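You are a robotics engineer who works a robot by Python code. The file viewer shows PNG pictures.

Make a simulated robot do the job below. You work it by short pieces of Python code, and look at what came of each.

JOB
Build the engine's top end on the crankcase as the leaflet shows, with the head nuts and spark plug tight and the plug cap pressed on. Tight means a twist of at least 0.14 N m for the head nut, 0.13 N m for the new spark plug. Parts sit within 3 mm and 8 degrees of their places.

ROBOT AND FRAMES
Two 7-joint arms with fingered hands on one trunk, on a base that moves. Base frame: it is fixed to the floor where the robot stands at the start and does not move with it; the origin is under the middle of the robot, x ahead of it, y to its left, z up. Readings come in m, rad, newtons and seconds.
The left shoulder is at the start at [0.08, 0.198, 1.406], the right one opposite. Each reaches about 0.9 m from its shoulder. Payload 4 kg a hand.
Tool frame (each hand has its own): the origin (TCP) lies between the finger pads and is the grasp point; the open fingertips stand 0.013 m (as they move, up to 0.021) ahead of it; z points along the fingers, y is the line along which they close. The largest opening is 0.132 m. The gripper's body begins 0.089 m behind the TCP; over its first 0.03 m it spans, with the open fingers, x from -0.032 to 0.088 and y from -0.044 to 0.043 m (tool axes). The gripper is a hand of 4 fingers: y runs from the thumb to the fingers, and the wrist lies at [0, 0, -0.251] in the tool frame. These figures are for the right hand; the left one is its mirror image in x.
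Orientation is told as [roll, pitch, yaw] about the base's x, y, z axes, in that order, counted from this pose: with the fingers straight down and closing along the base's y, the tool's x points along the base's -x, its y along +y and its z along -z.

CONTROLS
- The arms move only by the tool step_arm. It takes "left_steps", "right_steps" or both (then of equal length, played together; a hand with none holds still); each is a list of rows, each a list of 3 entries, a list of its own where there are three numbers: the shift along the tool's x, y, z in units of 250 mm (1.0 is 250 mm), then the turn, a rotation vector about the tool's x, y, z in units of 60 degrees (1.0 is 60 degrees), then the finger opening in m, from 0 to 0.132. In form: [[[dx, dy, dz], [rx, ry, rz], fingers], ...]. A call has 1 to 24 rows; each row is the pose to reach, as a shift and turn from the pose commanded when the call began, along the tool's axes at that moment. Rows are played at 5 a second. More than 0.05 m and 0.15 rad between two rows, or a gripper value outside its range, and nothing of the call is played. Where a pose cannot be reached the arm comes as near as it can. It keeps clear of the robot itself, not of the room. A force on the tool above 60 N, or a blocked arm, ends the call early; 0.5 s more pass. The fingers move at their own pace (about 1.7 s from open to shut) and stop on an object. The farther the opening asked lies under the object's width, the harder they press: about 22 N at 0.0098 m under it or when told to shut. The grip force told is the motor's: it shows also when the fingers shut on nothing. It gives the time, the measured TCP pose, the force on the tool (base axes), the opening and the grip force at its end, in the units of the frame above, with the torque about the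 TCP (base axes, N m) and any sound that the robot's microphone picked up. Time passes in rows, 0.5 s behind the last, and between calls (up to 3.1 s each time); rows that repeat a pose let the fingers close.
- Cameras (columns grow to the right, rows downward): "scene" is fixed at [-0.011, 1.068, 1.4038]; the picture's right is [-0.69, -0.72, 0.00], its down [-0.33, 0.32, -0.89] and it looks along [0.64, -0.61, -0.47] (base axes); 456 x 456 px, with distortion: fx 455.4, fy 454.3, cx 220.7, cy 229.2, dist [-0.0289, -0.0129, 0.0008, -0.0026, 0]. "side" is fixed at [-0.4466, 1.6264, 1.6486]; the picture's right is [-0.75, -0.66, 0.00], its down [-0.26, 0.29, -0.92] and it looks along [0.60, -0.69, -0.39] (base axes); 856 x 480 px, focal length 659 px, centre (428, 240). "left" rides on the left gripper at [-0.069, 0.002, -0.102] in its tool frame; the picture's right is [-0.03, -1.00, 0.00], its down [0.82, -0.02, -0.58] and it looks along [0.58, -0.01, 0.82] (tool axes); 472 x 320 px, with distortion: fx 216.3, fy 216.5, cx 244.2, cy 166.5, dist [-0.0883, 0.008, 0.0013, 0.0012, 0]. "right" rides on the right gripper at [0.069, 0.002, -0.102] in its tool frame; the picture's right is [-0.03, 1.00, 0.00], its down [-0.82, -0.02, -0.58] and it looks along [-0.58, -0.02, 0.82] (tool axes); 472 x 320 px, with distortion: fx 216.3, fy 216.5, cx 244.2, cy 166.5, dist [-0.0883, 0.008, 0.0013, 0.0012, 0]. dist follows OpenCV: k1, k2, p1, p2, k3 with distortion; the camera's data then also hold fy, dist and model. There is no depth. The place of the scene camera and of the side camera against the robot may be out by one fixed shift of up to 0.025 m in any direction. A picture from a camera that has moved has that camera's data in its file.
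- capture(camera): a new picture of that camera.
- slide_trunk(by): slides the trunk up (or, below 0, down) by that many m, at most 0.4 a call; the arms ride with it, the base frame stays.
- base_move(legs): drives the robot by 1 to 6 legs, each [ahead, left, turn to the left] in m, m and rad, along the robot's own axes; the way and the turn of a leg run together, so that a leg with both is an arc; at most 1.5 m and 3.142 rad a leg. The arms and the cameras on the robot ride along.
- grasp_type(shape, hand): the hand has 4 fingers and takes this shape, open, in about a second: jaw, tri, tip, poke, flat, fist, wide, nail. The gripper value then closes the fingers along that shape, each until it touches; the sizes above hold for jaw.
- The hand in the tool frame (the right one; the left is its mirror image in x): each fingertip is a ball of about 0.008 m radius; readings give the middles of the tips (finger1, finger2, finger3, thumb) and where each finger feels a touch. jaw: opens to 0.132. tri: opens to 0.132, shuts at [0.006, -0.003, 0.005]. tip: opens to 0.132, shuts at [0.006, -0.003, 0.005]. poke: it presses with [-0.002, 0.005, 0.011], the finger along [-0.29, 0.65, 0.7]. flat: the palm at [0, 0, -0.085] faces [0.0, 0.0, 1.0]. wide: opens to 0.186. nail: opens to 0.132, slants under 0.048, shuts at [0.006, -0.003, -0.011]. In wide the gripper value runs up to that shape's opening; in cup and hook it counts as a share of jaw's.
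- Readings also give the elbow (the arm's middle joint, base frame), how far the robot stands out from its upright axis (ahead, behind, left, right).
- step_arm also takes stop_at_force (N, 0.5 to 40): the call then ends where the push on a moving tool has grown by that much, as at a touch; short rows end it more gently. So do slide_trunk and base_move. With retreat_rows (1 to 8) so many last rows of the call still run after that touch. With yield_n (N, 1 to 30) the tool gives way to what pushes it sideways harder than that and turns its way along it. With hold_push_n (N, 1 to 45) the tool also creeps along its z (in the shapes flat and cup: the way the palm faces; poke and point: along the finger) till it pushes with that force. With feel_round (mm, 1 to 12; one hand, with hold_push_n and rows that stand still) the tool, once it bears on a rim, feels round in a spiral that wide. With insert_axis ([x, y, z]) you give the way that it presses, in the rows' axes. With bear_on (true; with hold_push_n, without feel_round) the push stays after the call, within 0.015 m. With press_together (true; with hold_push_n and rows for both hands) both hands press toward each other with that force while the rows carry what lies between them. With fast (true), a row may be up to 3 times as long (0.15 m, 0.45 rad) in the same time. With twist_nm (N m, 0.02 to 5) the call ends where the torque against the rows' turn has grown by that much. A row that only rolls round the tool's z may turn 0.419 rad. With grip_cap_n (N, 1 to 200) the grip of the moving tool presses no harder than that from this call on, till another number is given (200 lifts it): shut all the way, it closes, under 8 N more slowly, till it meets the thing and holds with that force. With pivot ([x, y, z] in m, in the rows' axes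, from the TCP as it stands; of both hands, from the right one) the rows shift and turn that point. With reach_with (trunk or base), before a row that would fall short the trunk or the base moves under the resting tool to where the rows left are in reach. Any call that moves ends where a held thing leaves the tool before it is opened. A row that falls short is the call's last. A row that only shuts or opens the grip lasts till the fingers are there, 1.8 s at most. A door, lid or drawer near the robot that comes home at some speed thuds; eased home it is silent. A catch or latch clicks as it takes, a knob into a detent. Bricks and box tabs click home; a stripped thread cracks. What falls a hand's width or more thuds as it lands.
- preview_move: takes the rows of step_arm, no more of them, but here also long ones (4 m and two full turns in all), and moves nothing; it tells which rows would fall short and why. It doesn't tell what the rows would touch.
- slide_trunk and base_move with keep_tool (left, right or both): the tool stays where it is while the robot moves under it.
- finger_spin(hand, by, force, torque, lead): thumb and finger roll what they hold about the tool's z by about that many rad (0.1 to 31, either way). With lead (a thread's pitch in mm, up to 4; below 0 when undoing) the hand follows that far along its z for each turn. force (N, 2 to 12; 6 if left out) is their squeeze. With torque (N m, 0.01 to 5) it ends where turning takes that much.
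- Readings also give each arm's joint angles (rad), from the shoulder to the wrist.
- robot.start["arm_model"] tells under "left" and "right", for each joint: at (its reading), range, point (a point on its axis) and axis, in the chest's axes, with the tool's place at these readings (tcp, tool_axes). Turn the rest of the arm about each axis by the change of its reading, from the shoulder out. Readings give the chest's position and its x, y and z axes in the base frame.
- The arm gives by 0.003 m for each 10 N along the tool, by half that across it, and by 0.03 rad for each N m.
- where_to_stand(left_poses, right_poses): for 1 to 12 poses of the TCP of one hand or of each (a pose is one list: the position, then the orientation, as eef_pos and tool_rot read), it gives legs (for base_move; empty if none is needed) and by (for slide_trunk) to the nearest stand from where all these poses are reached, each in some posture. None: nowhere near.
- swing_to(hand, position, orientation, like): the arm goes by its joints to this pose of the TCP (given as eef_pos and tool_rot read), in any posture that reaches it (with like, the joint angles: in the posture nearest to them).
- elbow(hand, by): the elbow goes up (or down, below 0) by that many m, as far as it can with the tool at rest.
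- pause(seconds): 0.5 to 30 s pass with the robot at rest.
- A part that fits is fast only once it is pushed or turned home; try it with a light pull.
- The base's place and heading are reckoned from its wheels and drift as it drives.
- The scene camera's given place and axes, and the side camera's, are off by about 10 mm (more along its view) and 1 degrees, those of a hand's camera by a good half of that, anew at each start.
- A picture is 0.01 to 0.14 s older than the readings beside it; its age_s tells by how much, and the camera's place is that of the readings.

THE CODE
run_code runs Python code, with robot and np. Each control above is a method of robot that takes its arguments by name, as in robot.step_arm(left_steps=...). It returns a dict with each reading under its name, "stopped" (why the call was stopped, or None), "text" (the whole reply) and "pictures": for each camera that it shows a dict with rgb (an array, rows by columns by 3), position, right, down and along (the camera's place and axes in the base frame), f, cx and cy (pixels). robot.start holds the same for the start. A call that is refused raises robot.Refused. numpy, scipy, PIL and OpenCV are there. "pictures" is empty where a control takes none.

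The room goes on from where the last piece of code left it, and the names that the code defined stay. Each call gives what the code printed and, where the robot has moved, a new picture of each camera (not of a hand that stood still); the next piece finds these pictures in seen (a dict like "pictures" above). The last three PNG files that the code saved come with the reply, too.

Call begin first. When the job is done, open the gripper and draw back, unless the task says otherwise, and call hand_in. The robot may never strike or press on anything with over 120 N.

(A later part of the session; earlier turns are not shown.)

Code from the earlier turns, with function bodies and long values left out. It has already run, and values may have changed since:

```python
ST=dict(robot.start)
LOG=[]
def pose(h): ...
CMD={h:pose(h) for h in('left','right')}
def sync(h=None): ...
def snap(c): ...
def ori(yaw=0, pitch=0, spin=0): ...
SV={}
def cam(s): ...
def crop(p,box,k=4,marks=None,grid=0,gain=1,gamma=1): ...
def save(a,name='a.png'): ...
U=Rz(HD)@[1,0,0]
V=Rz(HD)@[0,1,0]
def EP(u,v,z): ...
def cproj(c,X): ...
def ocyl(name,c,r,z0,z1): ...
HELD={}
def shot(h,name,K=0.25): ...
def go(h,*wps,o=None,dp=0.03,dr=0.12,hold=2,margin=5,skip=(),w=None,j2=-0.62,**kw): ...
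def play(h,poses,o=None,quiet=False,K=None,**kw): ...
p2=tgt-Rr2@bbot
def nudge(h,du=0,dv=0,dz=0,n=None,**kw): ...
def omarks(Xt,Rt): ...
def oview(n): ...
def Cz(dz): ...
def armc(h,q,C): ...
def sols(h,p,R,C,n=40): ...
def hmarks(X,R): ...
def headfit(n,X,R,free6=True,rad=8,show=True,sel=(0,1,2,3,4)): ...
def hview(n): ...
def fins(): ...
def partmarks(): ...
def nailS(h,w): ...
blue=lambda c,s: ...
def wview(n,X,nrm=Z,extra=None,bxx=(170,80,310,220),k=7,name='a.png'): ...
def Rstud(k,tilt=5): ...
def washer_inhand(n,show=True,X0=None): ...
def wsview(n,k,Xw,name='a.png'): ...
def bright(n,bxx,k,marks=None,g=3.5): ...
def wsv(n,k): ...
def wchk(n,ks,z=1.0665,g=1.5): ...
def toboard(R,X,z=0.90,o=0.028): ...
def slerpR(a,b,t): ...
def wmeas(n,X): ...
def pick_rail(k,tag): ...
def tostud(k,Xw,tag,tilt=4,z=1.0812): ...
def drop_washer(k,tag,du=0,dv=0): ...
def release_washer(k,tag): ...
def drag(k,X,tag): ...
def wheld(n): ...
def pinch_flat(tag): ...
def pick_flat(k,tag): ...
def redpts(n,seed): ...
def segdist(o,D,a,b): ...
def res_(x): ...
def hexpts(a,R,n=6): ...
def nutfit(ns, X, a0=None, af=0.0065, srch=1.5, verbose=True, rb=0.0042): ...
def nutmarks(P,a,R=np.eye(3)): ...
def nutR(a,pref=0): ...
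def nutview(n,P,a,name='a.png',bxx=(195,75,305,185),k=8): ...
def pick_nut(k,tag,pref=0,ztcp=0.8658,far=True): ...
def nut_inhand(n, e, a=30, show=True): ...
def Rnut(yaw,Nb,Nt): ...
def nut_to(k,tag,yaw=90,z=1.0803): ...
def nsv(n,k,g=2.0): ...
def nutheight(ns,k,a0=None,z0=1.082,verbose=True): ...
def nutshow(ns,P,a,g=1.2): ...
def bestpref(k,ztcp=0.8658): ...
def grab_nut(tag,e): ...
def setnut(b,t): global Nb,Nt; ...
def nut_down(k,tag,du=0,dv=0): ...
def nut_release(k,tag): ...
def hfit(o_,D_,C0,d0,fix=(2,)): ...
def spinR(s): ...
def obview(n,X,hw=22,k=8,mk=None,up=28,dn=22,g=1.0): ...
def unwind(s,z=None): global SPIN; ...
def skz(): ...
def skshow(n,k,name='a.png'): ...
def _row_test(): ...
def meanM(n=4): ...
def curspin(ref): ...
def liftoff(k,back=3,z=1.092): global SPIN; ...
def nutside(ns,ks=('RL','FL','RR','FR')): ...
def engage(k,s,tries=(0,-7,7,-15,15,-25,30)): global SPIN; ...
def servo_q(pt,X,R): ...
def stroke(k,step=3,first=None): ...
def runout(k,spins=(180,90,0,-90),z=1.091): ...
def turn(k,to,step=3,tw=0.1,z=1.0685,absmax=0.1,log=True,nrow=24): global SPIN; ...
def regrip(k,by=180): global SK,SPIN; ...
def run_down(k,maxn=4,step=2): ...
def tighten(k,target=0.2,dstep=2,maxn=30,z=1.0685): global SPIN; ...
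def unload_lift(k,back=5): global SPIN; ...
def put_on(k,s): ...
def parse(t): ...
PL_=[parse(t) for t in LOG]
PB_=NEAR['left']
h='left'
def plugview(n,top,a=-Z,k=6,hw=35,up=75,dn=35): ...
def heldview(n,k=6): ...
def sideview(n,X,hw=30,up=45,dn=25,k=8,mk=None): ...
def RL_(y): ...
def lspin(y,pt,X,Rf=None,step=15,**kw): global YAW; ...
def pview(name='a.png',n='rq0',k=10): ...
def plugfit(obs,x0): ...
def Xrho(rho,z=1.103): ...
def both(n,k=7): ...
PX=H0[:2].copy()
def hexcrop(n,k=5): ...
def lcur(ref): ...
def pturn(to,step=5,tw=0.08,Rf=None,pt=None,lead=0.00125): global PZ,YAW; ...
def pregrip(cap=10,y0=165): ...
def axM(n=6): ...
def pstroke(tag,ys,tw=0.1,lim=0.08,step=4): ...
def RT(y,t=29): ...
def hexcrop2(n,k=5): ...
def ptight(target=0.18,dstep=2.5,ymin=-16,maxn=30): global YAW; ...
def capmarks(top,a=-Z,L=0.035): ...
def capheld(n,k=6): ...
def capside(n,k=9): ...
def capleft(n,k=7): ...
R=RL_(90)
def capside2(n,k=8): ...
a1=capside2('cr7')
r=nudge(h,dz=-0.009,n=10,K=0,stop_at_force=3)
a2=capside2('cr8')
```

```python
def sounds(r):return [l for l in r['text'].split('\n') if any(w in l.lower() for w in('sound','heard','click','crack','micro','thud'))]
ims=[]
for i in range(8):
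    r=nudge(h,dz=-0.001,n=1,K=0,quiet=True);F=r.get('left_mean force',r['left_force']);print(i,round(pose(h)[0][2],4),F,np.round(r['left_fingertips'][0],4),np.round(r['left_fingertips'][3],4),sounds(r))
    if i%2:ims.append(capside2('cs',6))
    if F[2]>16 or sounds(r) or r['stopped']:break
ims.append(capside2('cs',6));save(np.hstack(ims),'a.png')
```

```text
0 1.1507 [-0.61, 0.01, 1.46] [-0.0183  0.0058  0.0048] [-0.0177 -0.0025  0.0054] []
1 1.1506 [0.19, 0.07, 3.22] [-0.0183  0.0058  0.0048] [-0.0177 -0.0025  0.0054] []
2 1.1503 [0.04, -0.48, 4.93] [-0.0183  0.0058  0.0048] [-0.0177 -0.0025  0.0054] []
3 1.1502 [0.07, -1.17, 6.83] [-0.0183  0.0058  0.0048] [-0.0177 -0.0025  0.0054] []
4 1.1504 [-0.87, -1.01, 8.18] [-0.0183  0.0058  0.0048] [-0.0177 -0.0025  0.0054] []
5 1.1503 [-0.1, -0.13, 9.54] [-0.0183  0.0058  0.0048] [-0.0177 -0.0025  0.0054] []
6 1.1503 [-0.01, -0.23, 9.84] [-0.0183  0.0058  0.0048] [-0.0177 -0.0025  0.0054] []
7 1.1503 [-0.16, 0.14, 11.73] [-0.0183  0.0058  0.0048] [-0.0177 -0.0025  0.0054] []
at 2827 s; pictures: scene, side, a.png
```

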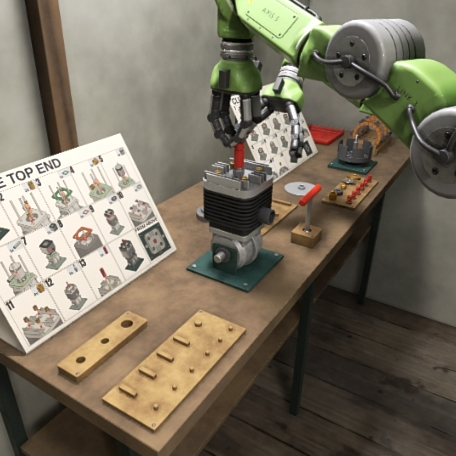

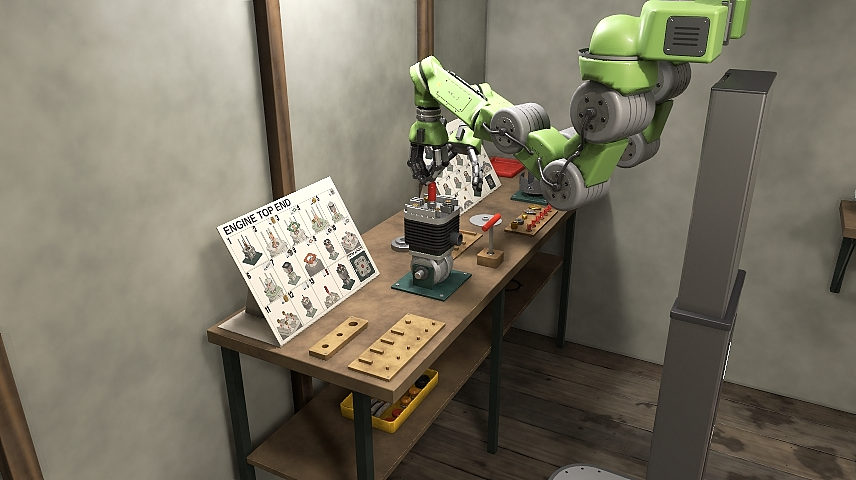

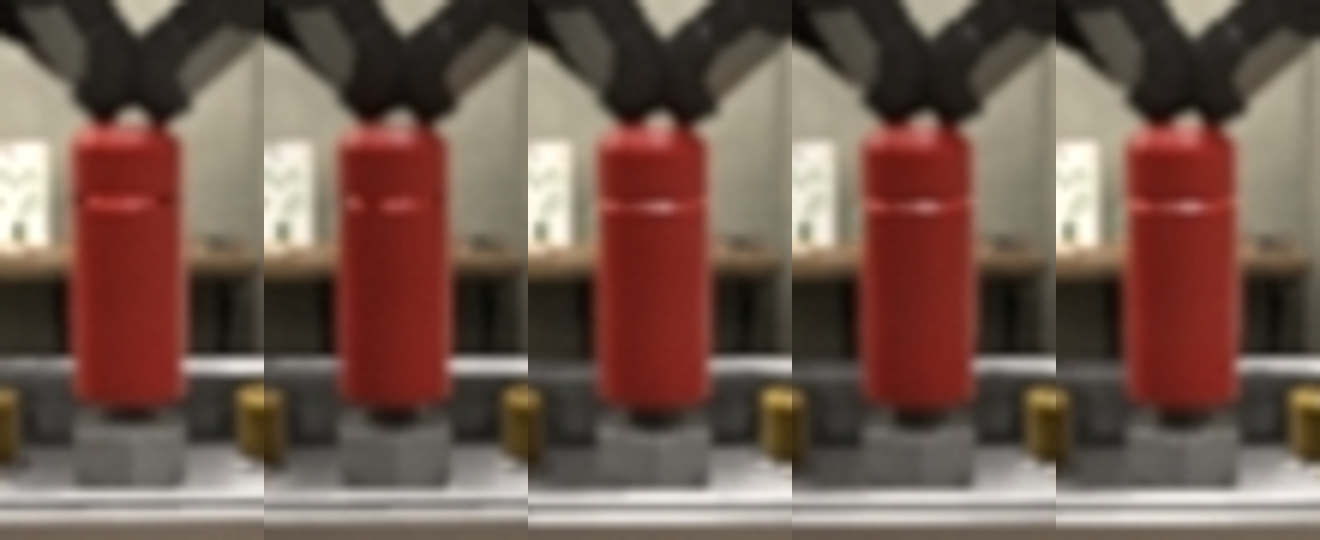

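```python
for i,t in enumerate(LOG):
    for l in (t or '').split('\n'):
        if any(w in l.lower() for w in('sound','heard','click','crack','micro','thud')):print(i,PL_[i]['time'] if i<len(PL_) else parse(t).get('time'),l)
ims=[]
for i in range(12):
    r=nudge(h,dz=-0.001,n=1,K=0,quiet=True);F=r.get('left_mean force',r['left_force']);print(i,round(pose(h)[0][2],4),F,np.round(r['left_fingertips'][0],4),np.round(r['left_fingertips'][3],4),sounds(r))
    if i%3==2:ims.append(capside2('cs',6))
    if F[2]>25 or sounds(r) or r['stopped']:break
ims.append(capside2('cs',6));save(np.hstack(ims),'a.png')
```

```text
1816 2813.0 heard: snap
0 1.1502 [0.07, 0.85, 12.93] [-0.0183  0.0058  0.0048] [-0.0177 -0.0025  0.0054] []
1 1.1501 [-0.84, 0.26, 14.67] [-0.0183  0.0058  0.0048] [-0.0177 -0.0025  0.0054] []
2 1.1501 [-0.68, 0.61, 16.84] [-0.0183  0.0058  0.0048] [-0.0177 -0.0025  0.0054] []
3 1.15 [-0.54, 0.87, 18.57] [-0.0183  0.0058  0.0048] [-0.0177 -0.0025  0.0054] []
4 1.1499 [-1.36, 0.88, 20.29] [-0.0183  0.0058  0.0048] [-0.0184 -0.0031  0.0038] []
5 1.1491 [-1.13, 0.94, 21.49] [-0.0183  0.0058  0.0048] [-0.0184 -0.0031  0.0038] []
6 1.149 [-1.31, 1.37, 23.63] [-0.0183  0.0058  0.0048] [-0.0184 -0.0031  0.0038] []
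7 1.149 [-2.32, 1.72, 25.03] [-0.0183  0.0058  0.0048] [-0.0184 -0.0031  0.0038] []
at 2833 s; pictures: scene, side, a.png
```

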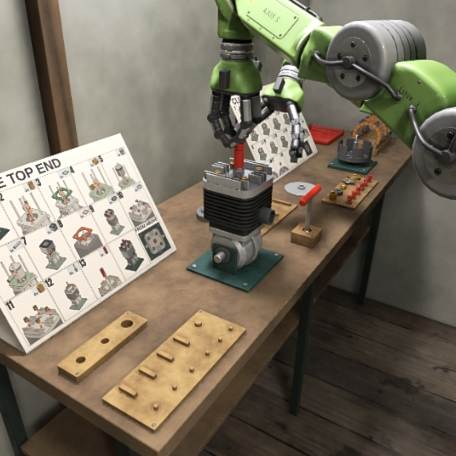

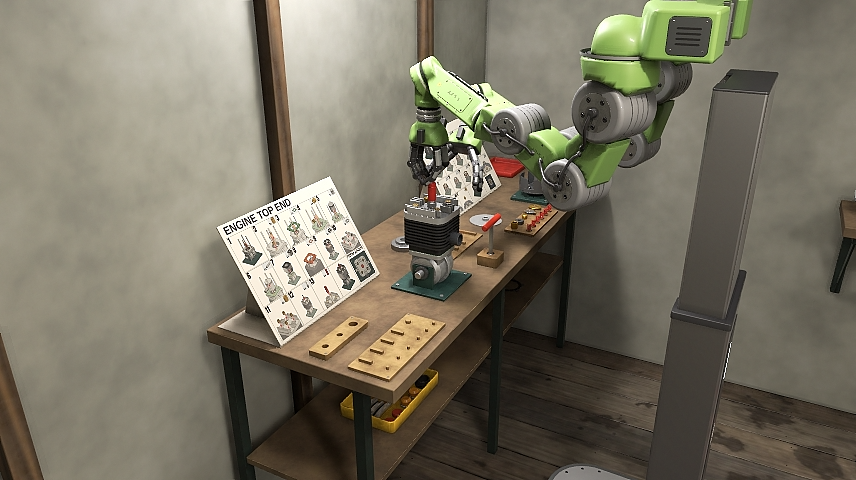

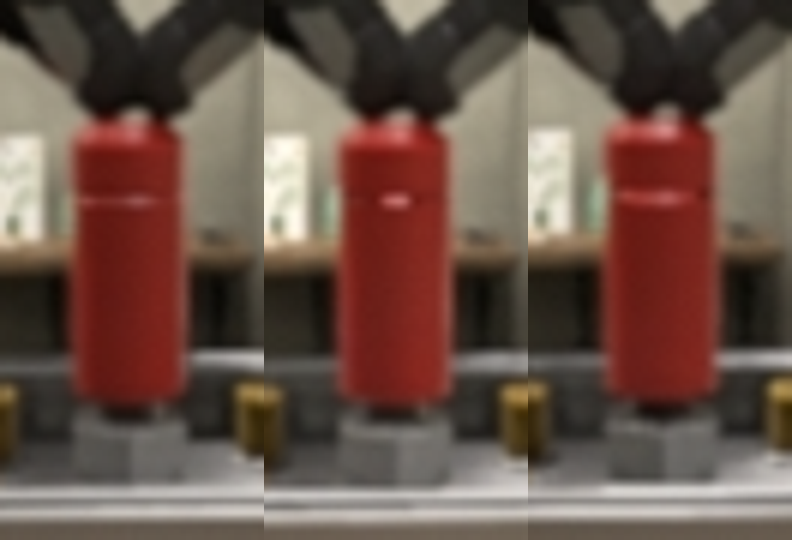

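```python
print(LOG[1816][-400:])
r=nudge(h,dz=0.016,n=10,K=0,quiet=True);print(r['left_force'],pose(h)[0]);sync('left')
r=nudge(h,dz=0.012,n=5,K=0,quiet=True);print(r['left_force'],pose(h)[0])
play(h,[CMD[h]]*5,o=0.04,quiet=True);a0=capside2('cr9',7)
R=RL_(90);servo_q(PB_,np.r_[PX,1.15]+0.0004*U+0.0002*V,R)
go('left',(np.r_[PX,1.126]+0.0004*U+0.0002*V-R@PB_,R),dp=0.004,margin=None,quiet=True,stop_at_force=2);servo_q(PB_,np.r_[PX,1.1245]+0.0004*U+0.0002*V,R)
r=play(h,[CMD[h]]*9,o=0.0,grip_cap_n=9);a1=capside2('cr10',7);save(np.hstack([a0,a1]),'a.png')
```

```text
[0.3568, 0.1458, 1.2104]
left joints allow a turn about the tool's z of: [4.712, -1.571]
trunk travel left (down, up): [-0.817, 0.023]
robot x, y, heading: [0.0264, 0.3229, 0.196]
stands out: [0.659, 0.275, 0.285, 0.358]
chest position: [0.0333, 0.3221, 1.409]
chest axes: [[0.9803, 0.1976, -0.003], [-0.1976, 0.9803, 0.0008], [0.0031, -0.0002, 1.0]]
heard: snap
stops so far: 3, the hardest at 73 N
[-0.6, 0.3, 0.0] [0.5865 0.4396 1.1492]
[0.6, -0.7, -0.9] [0.5861 0.4386 1.1622]
L t=2846.2 p=[0.5845 0.4396 1.1285] rpy=[  0.1   0.1 -77.2] F=[-0.28, -0.32, 0.06] M=[0.03, 0.01, 0.02] w=0.0115 g=8.7 dcmd=[-0.8  0.  -1. ] q=[-0.38  0.39  1.4   0.1   0.91 -2.4   1.31] cz=1.4075 | left_touch: [[-0.0171, 0.0097, 0.0047], None, None, [-0.0178, -0.0107, 0.005]] | stops so far: 3, the hardest at 73 N
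at 2846 s; pictures: scene, left, side, a.png
```

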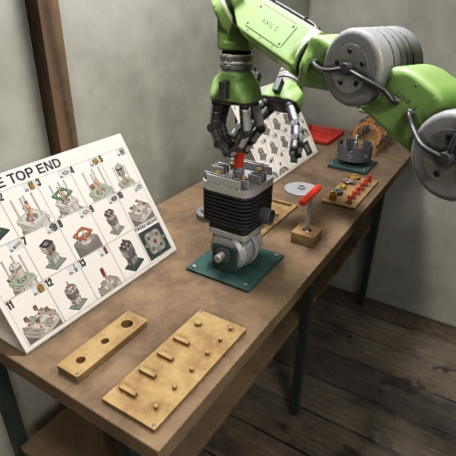

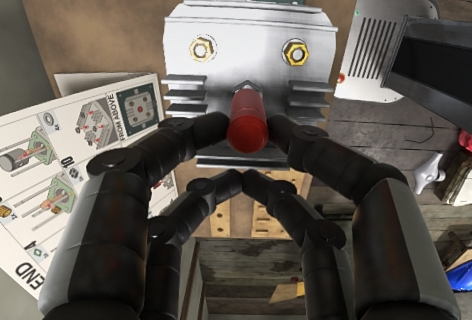

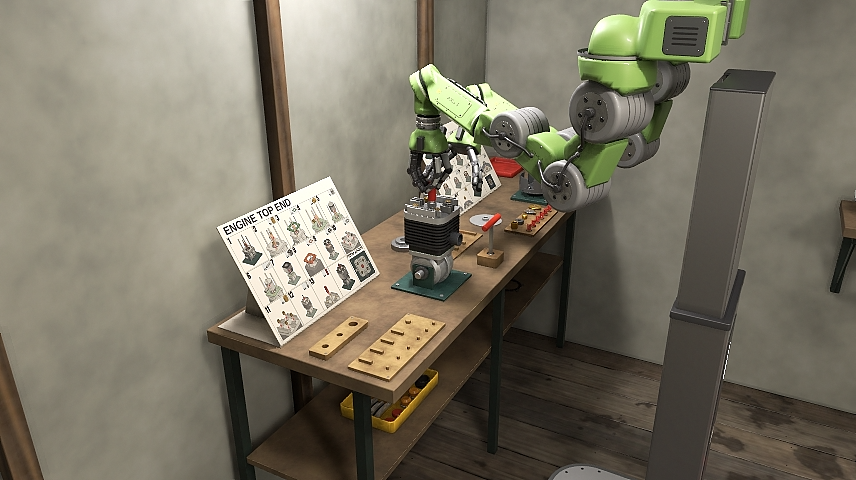

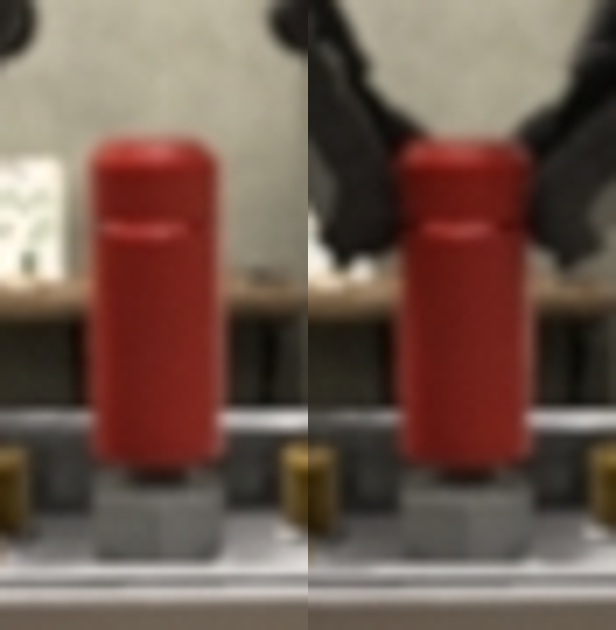

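```python
sync('left');z0=CMD[h][0][2]
for i in range(6):
    r=nudge(h,dz=0.0007,n=1,K=0,quiet=True);F=axM(2)[2];print(i,round(pose(h)[0][2],4),F,sounds(r))
    if F[2]<-1.3 or sounds(r):break
a1=capside2('cr11',7)
r=nudge(h,dz=z0-CMD[h][0][2]-0.001,n=3,K=0,quiet=True);print(axM(2)[2],sounds(r))
r=play(h,[CMD[h]]*6,o=0.05,quiet=True);print(sounds(r));a2=capside2('cr12',7);save(np.hstack([a0,a1,a2]),'a.png')
```

```text
0 1.1285 [-0.73 -0.3   0.09] []
1 1.1289 [-0.84 -1.29 -1.5 ] []
[-0.43 -1.3   1.2 ] []
[]
at 2854 s; pictures: scene, left, side, a.png
```

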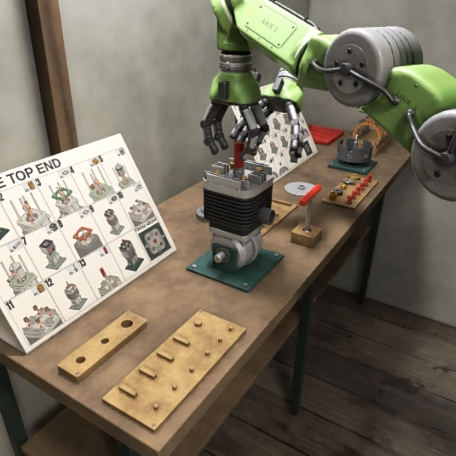

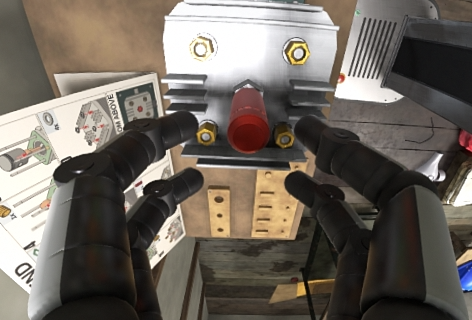

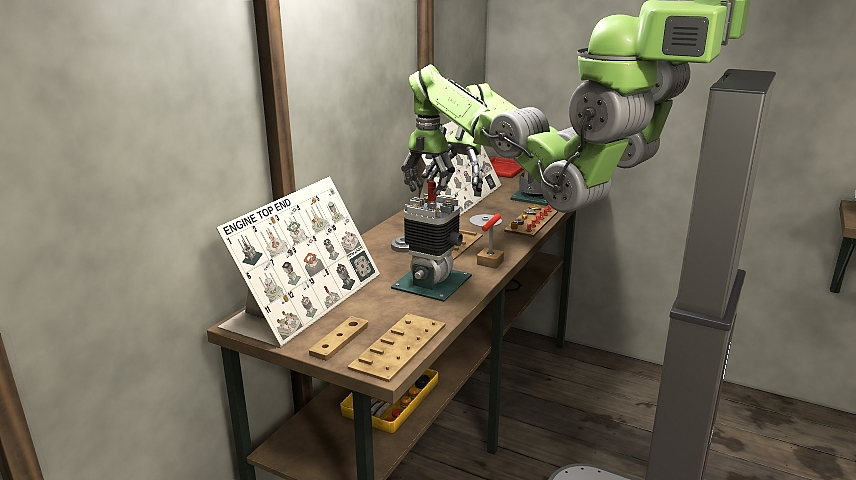

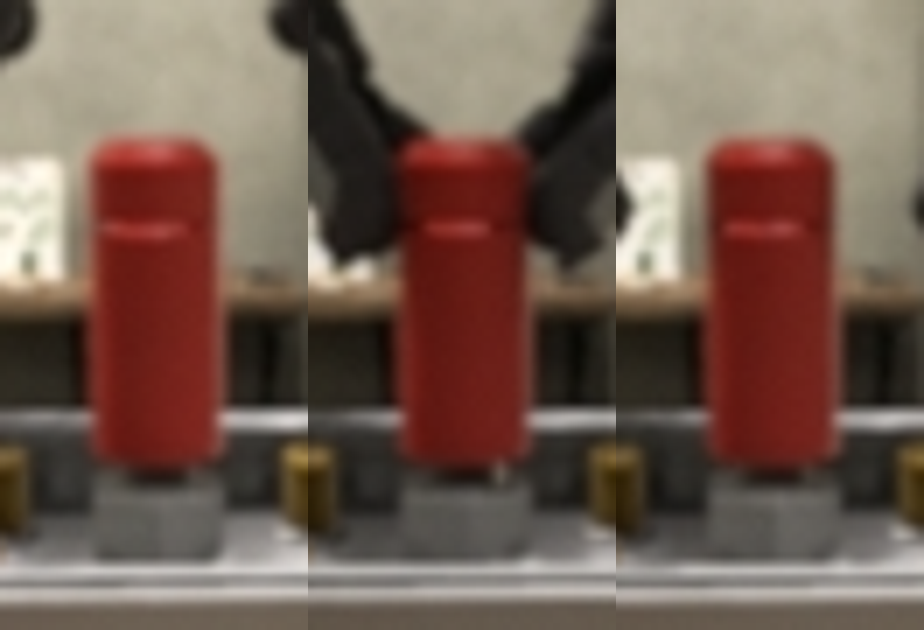

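```python
sync('left');nudge(h,dz=0.05,n=10,quiet=True,stop_at_force=3)
ocyl('cap',PX,0.0105,1.08,1.135)
play(h,[CMD[h]]*5,o=0.132,quiet=True)
go('left',(EP(-0.02,0.10,1.19),ori(45,10,-180)),(EP(-0.06,0.19,1.12),ori(-20,30,-180)),(EP(-0.05,0.16,1.04),ori(-60,45,-180)),quiet=True)
shot('left','f0');sync('right');shot('right','f1')
def flipview(n,box,k):return crop(SV[n],box,k,gamma=0.75)[::-1,::-1]
save(flipview('f0',(120,20,380,300),4),'a.png');save(flipview('f1',(150,0,340,230),4),'b.png')
p=snap('side');a1=crop(p,(385,170,485,305),7,gamma=0.75);p=snap('scene');a2=crop(p,(185,140,285,275),7,gamma=0.75);save(np.hstack([a1,a2]),'c.png')
```

```text
at 2865 s; pictures: scene, left, side, a.png, b.png, c.png
```

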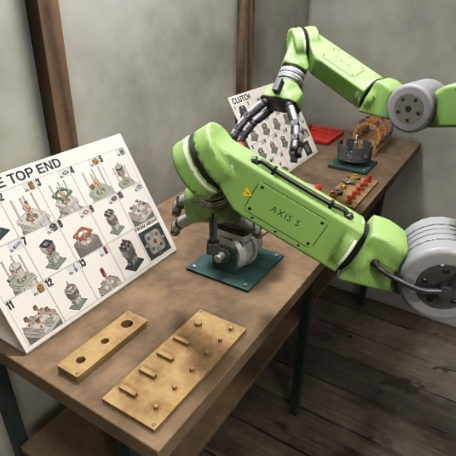

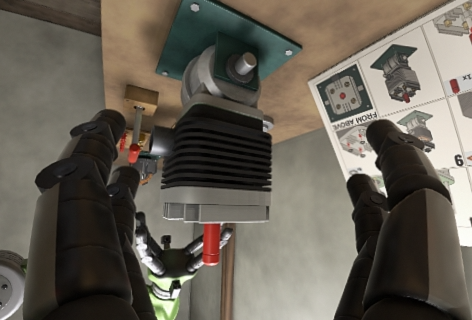

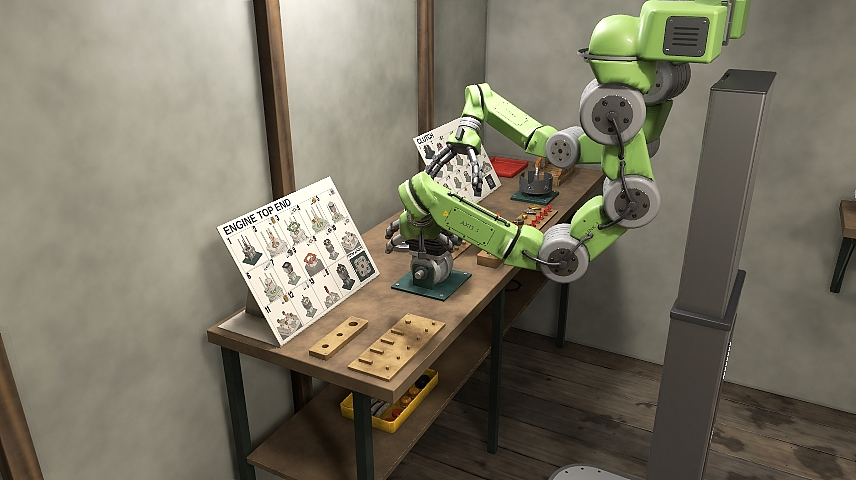

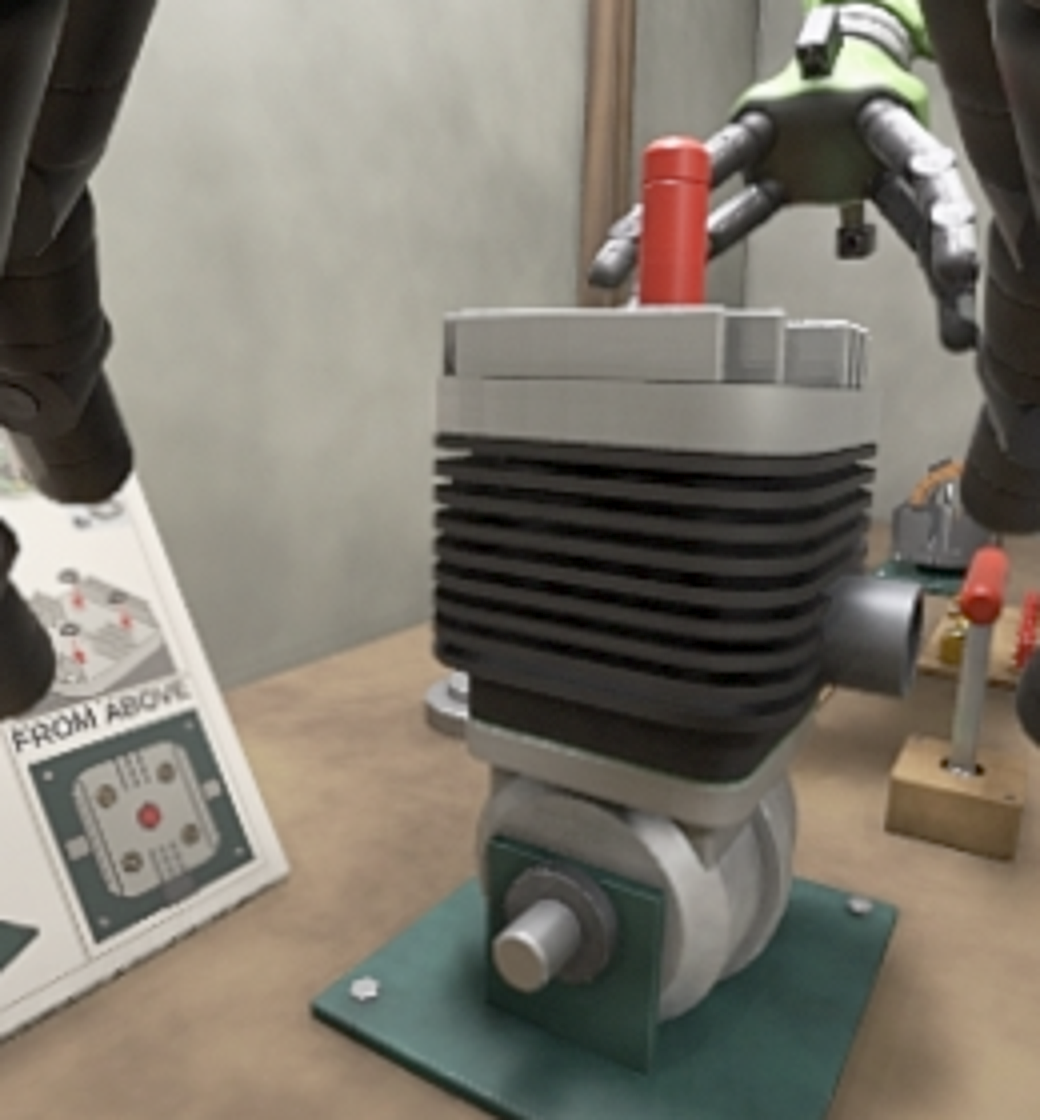

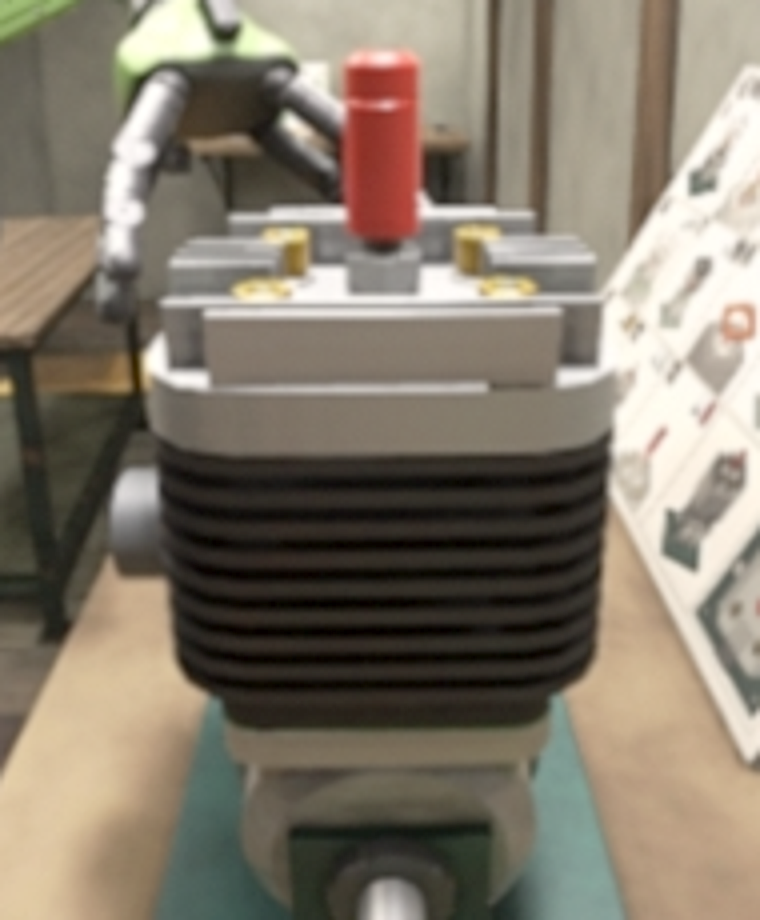

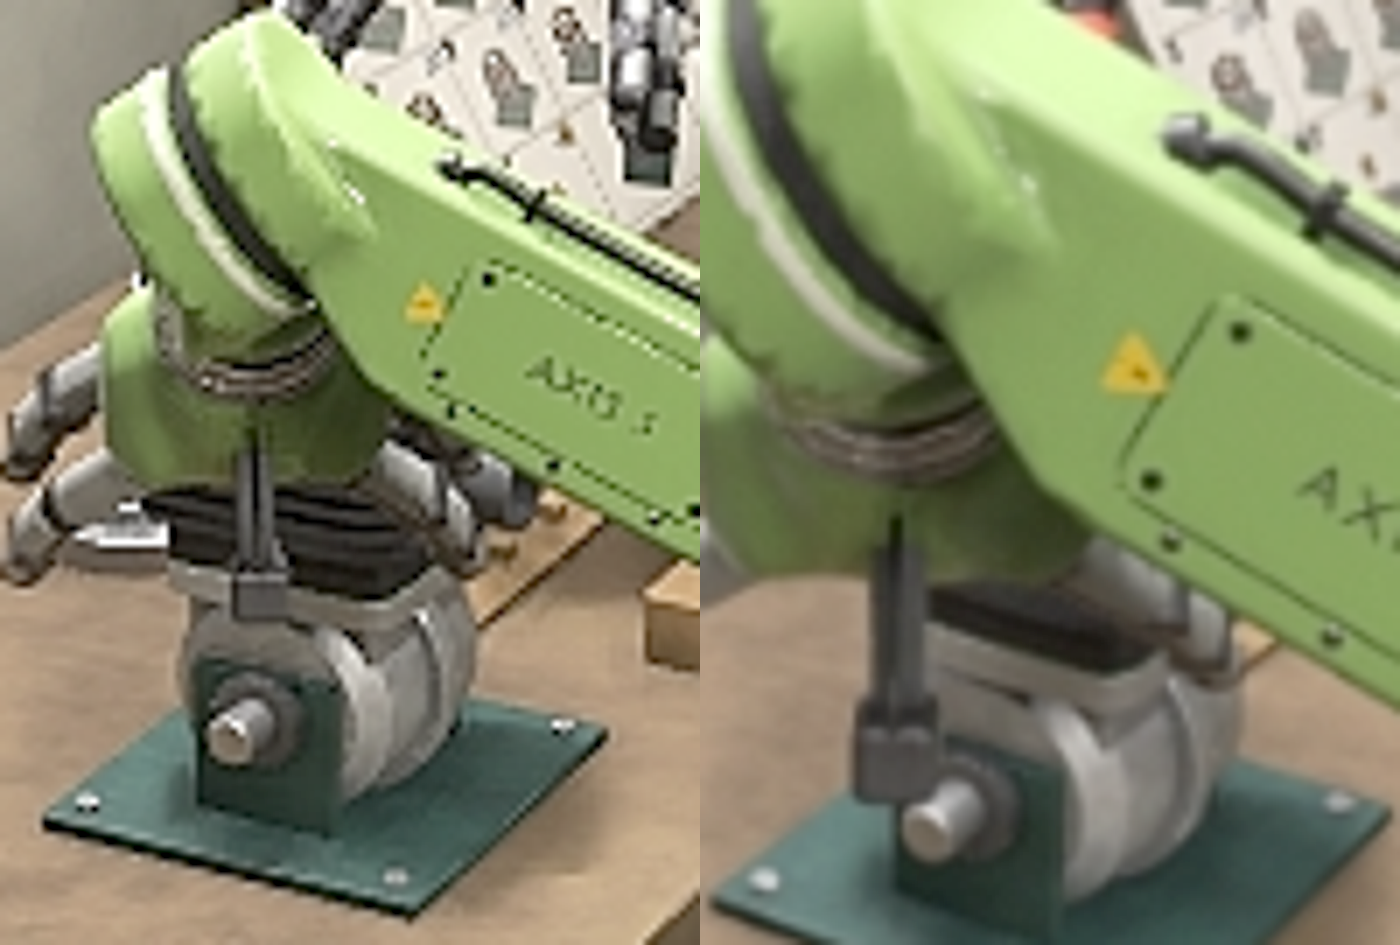

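```python
sync()
go('left',(EP(-0.06,0.22,1.13),ori(-30,30,-180)),(EP(-0.10,0.30,1.20),ori(0,25,-180)),quiet=True)
go('right',(EP(-0.03,-0.19,1.16),ori(70,30,0)),(EP(-0.08,-0.30,1.20),ori(40,20,0)),quiet=True)
s0=robot.start['pictures'];p1=snap('side');p2=snap('scene')
save(np.vstack([crop(s0['side'],(200,110,640,410),3),crop(p1,(200,110,640,410),3)]),'a.png')
save(np.hstack([crop(s0['scene'],(0,60,456,456),2),crop(p2,(0,60,456,456),2)]),'b.png')
print(ST['left_gripper_width'],ST['right_gripper_width'],ST['left_force'],ST['right_force'],ST['stops so far'])
```

```text
Traceback (most recent call last):
  File "code377", line 3, in <module>
    go('right',(EP(-0.03,-0.19,1.16),ori(70,30,0)),(EP(-0.08,-0.30,1.20),ori(40,20,0)),quiet=True)
    ~~^^^^^^^^^^^^^^^^^^^^^^^^^^^^^^^^^^^^^^^^^^^^^^^^^^^^^^^^^^^^^^^^^^^^^^^^^^^^^^^^^^^^^^^^^^^^
  File "code39", line 20, in go
    if h+' hand would fall short' in r: raise RuntimeError(r['text'].split('\n')[0])
                                        ^^^^^^^^^^^^^^^^^^^^^^^^^^^^^^^^^^^^^^^^^^^^
RuntimeError: right hand would fall short: row 8, 9 (row 8: joint 3, 6 at its end (1 is at the shoulder); short by 0.018 m and 0.07 rad; no clear posture reaches the last pose from here; it does with the base 0.0 m ahead and 0.1 to the left; it does with the tool turned by [-0.14, -0.192, -0.087] rad about the base axes; with reach_with the robot looks for a place from which the rows are in reach)
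at 2868 s; pictures: scene, left, side
```

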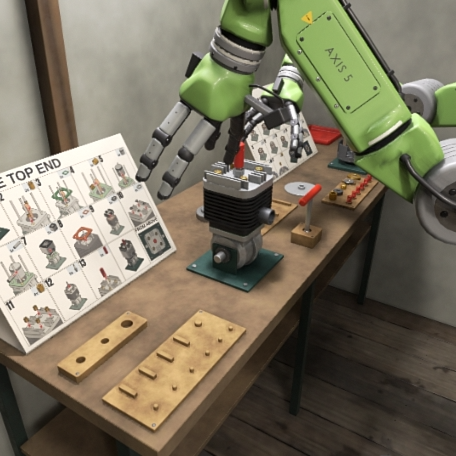

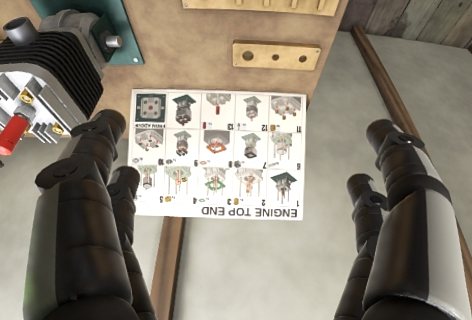

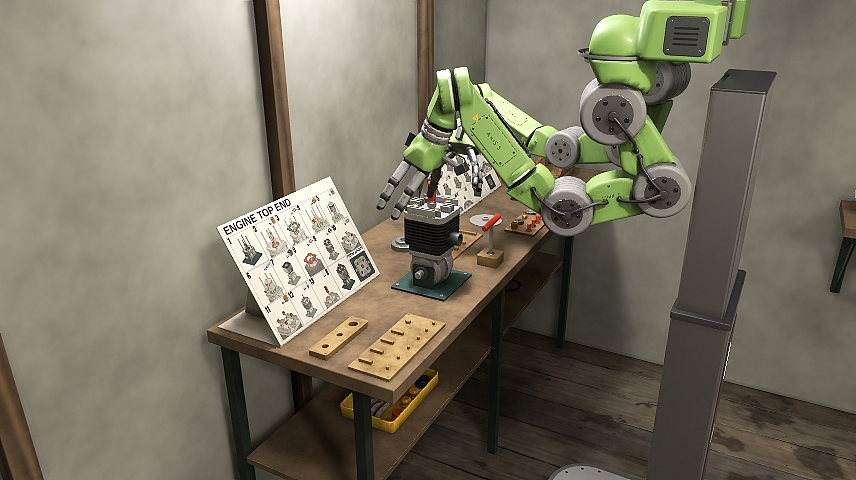

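```python
sync('right')
go('right',(EP(-0.02,-0.19,1.15),ori(70,35,0)),(EP(-0.02,-0.28,1.18),ori(35,35,0)),quiet=True)
s0=robot.start['pictures'];p1=snap('side');p2=snap('scene')
save(np.vstack([crop(s0['side'],(200,110,640,410),3),crop(p1,(200,110,640,410),3)]),'a.png')
save(np.hstack([crop(s0['scene'],(0,60,456,456),2),crop(p2,(0,60,456,456),2)]),'b.png')
print(ST['left_gripper_width'],ST['right_gripper_width'],ST['left_force'],ST['right_force'],ST['stops so far'])
```

```text
0.1314 0.1309 [-0.2, -0.5, 0.2] [0.6, 0.6, -0.1] 3, the hardest at 73 N
at 2871 s; pictures: scene, right, side, a.png, b.png
```

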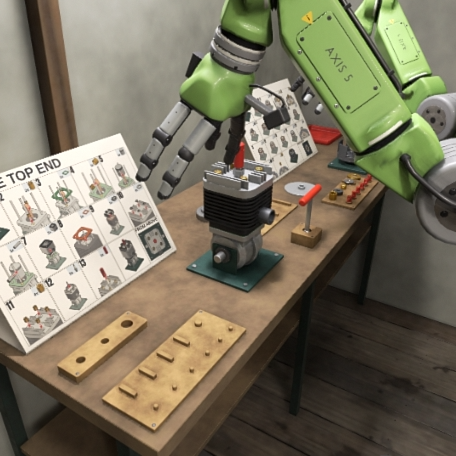

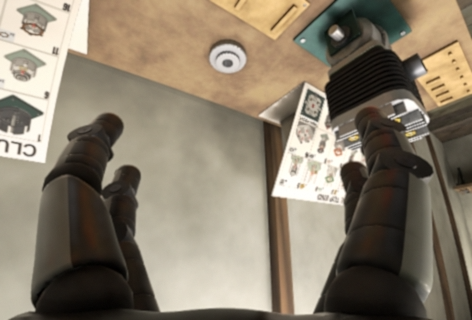

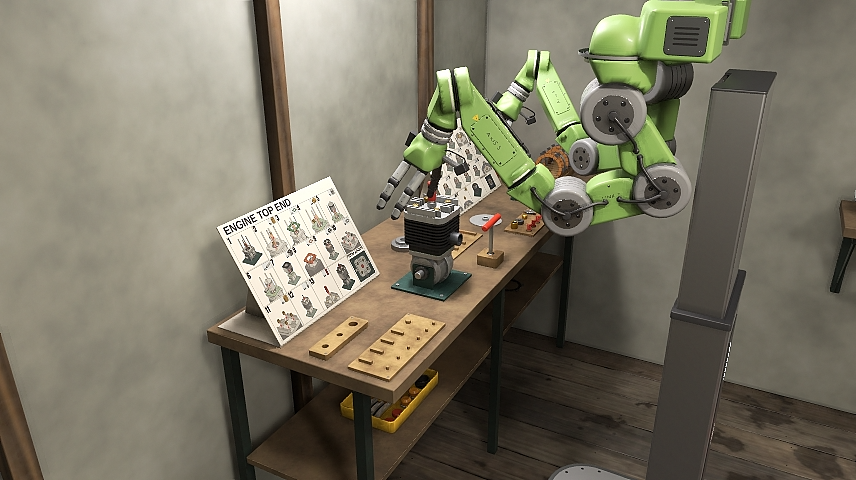

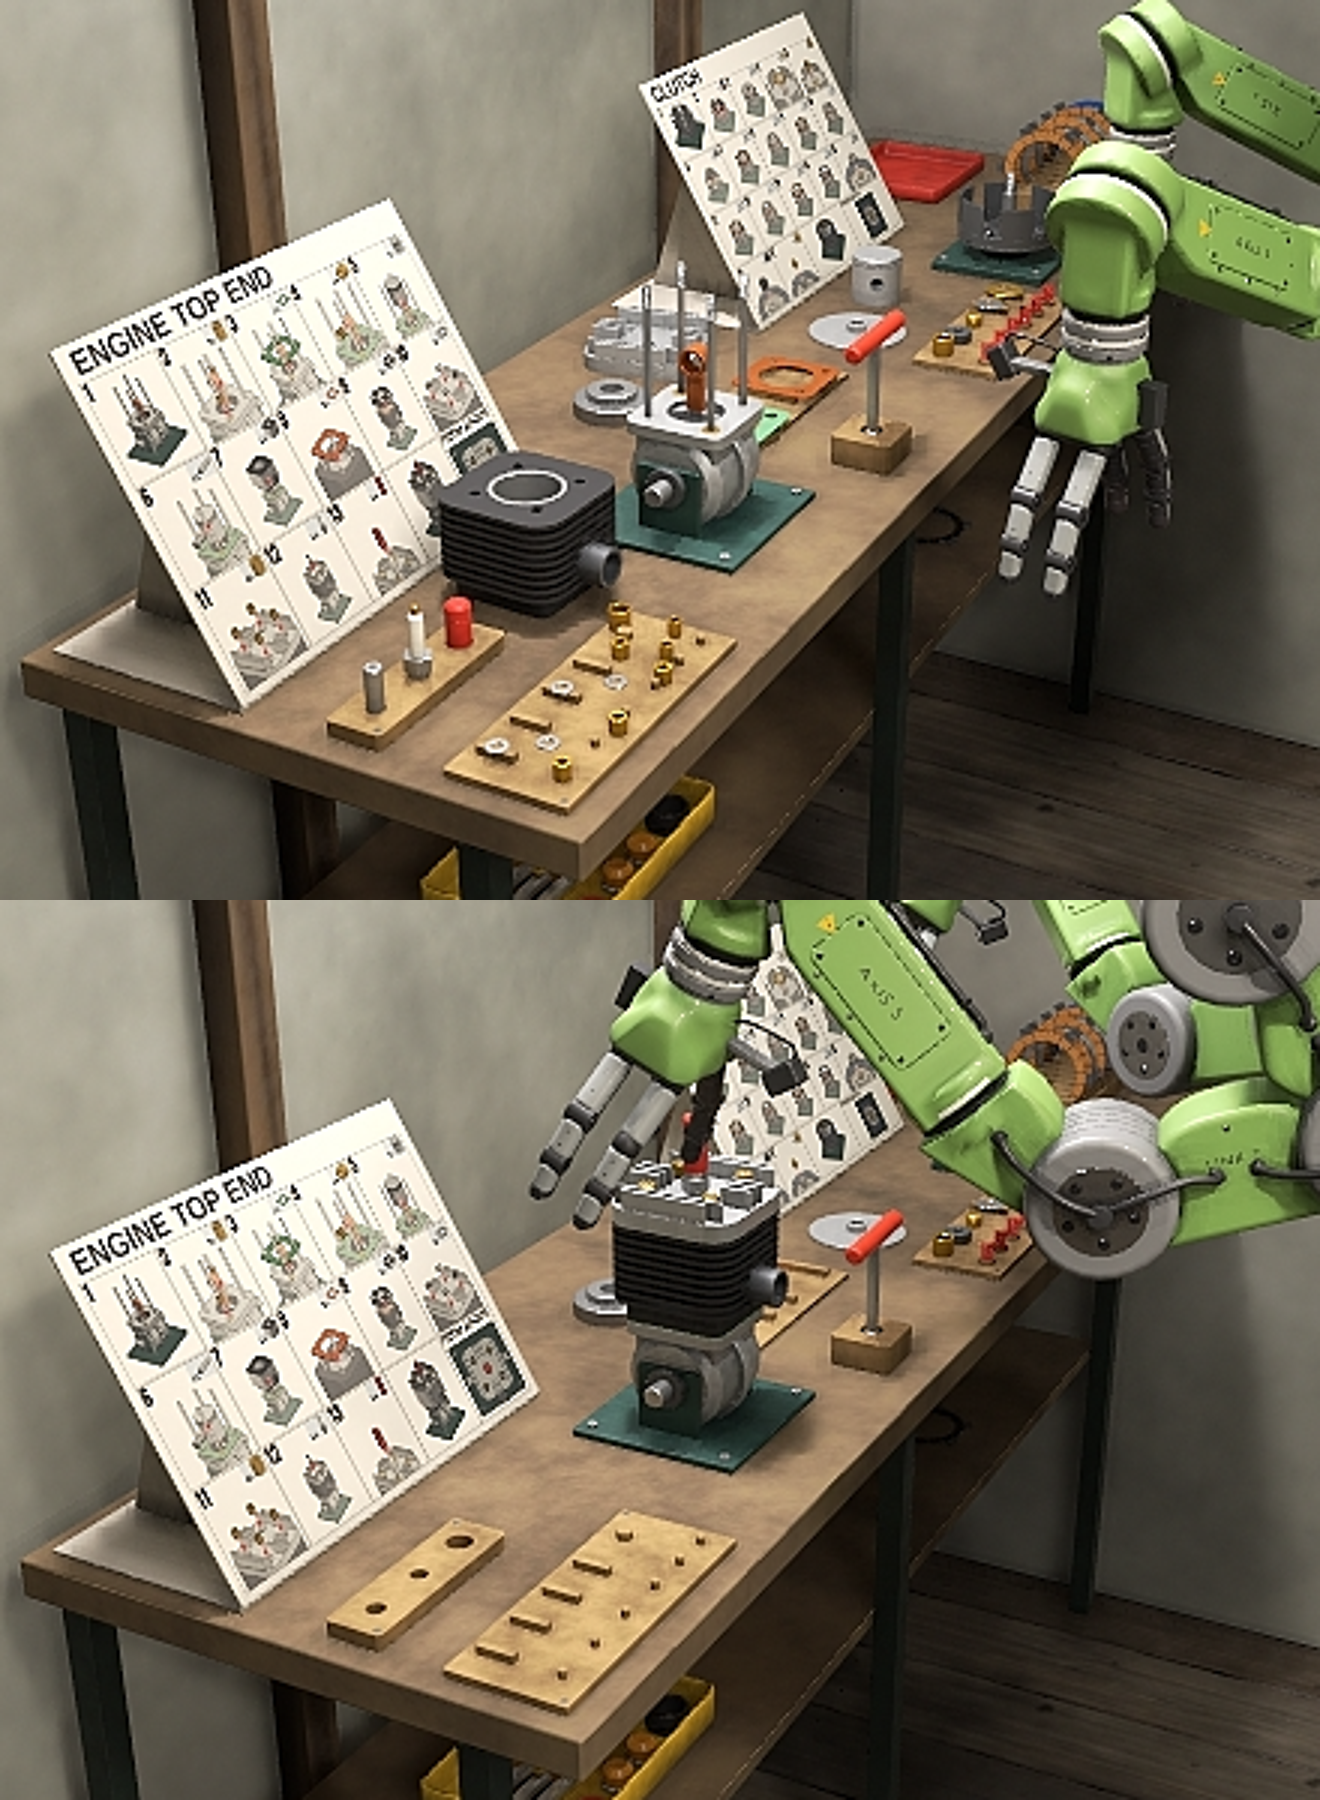

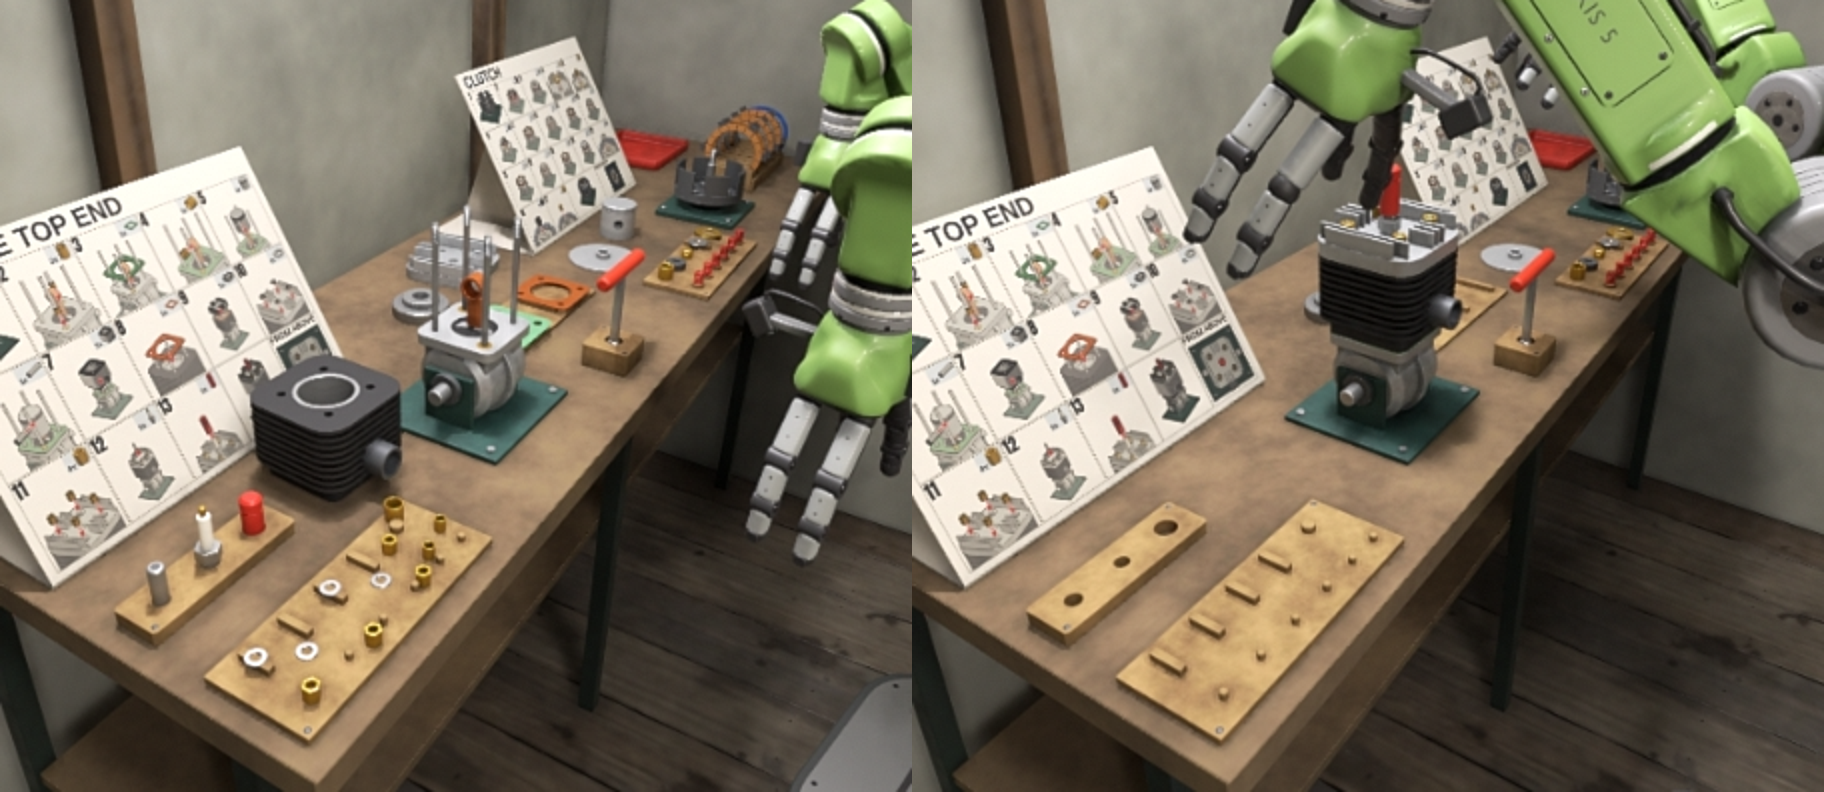

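Request:
hand_in()

```text
Handed in.
```

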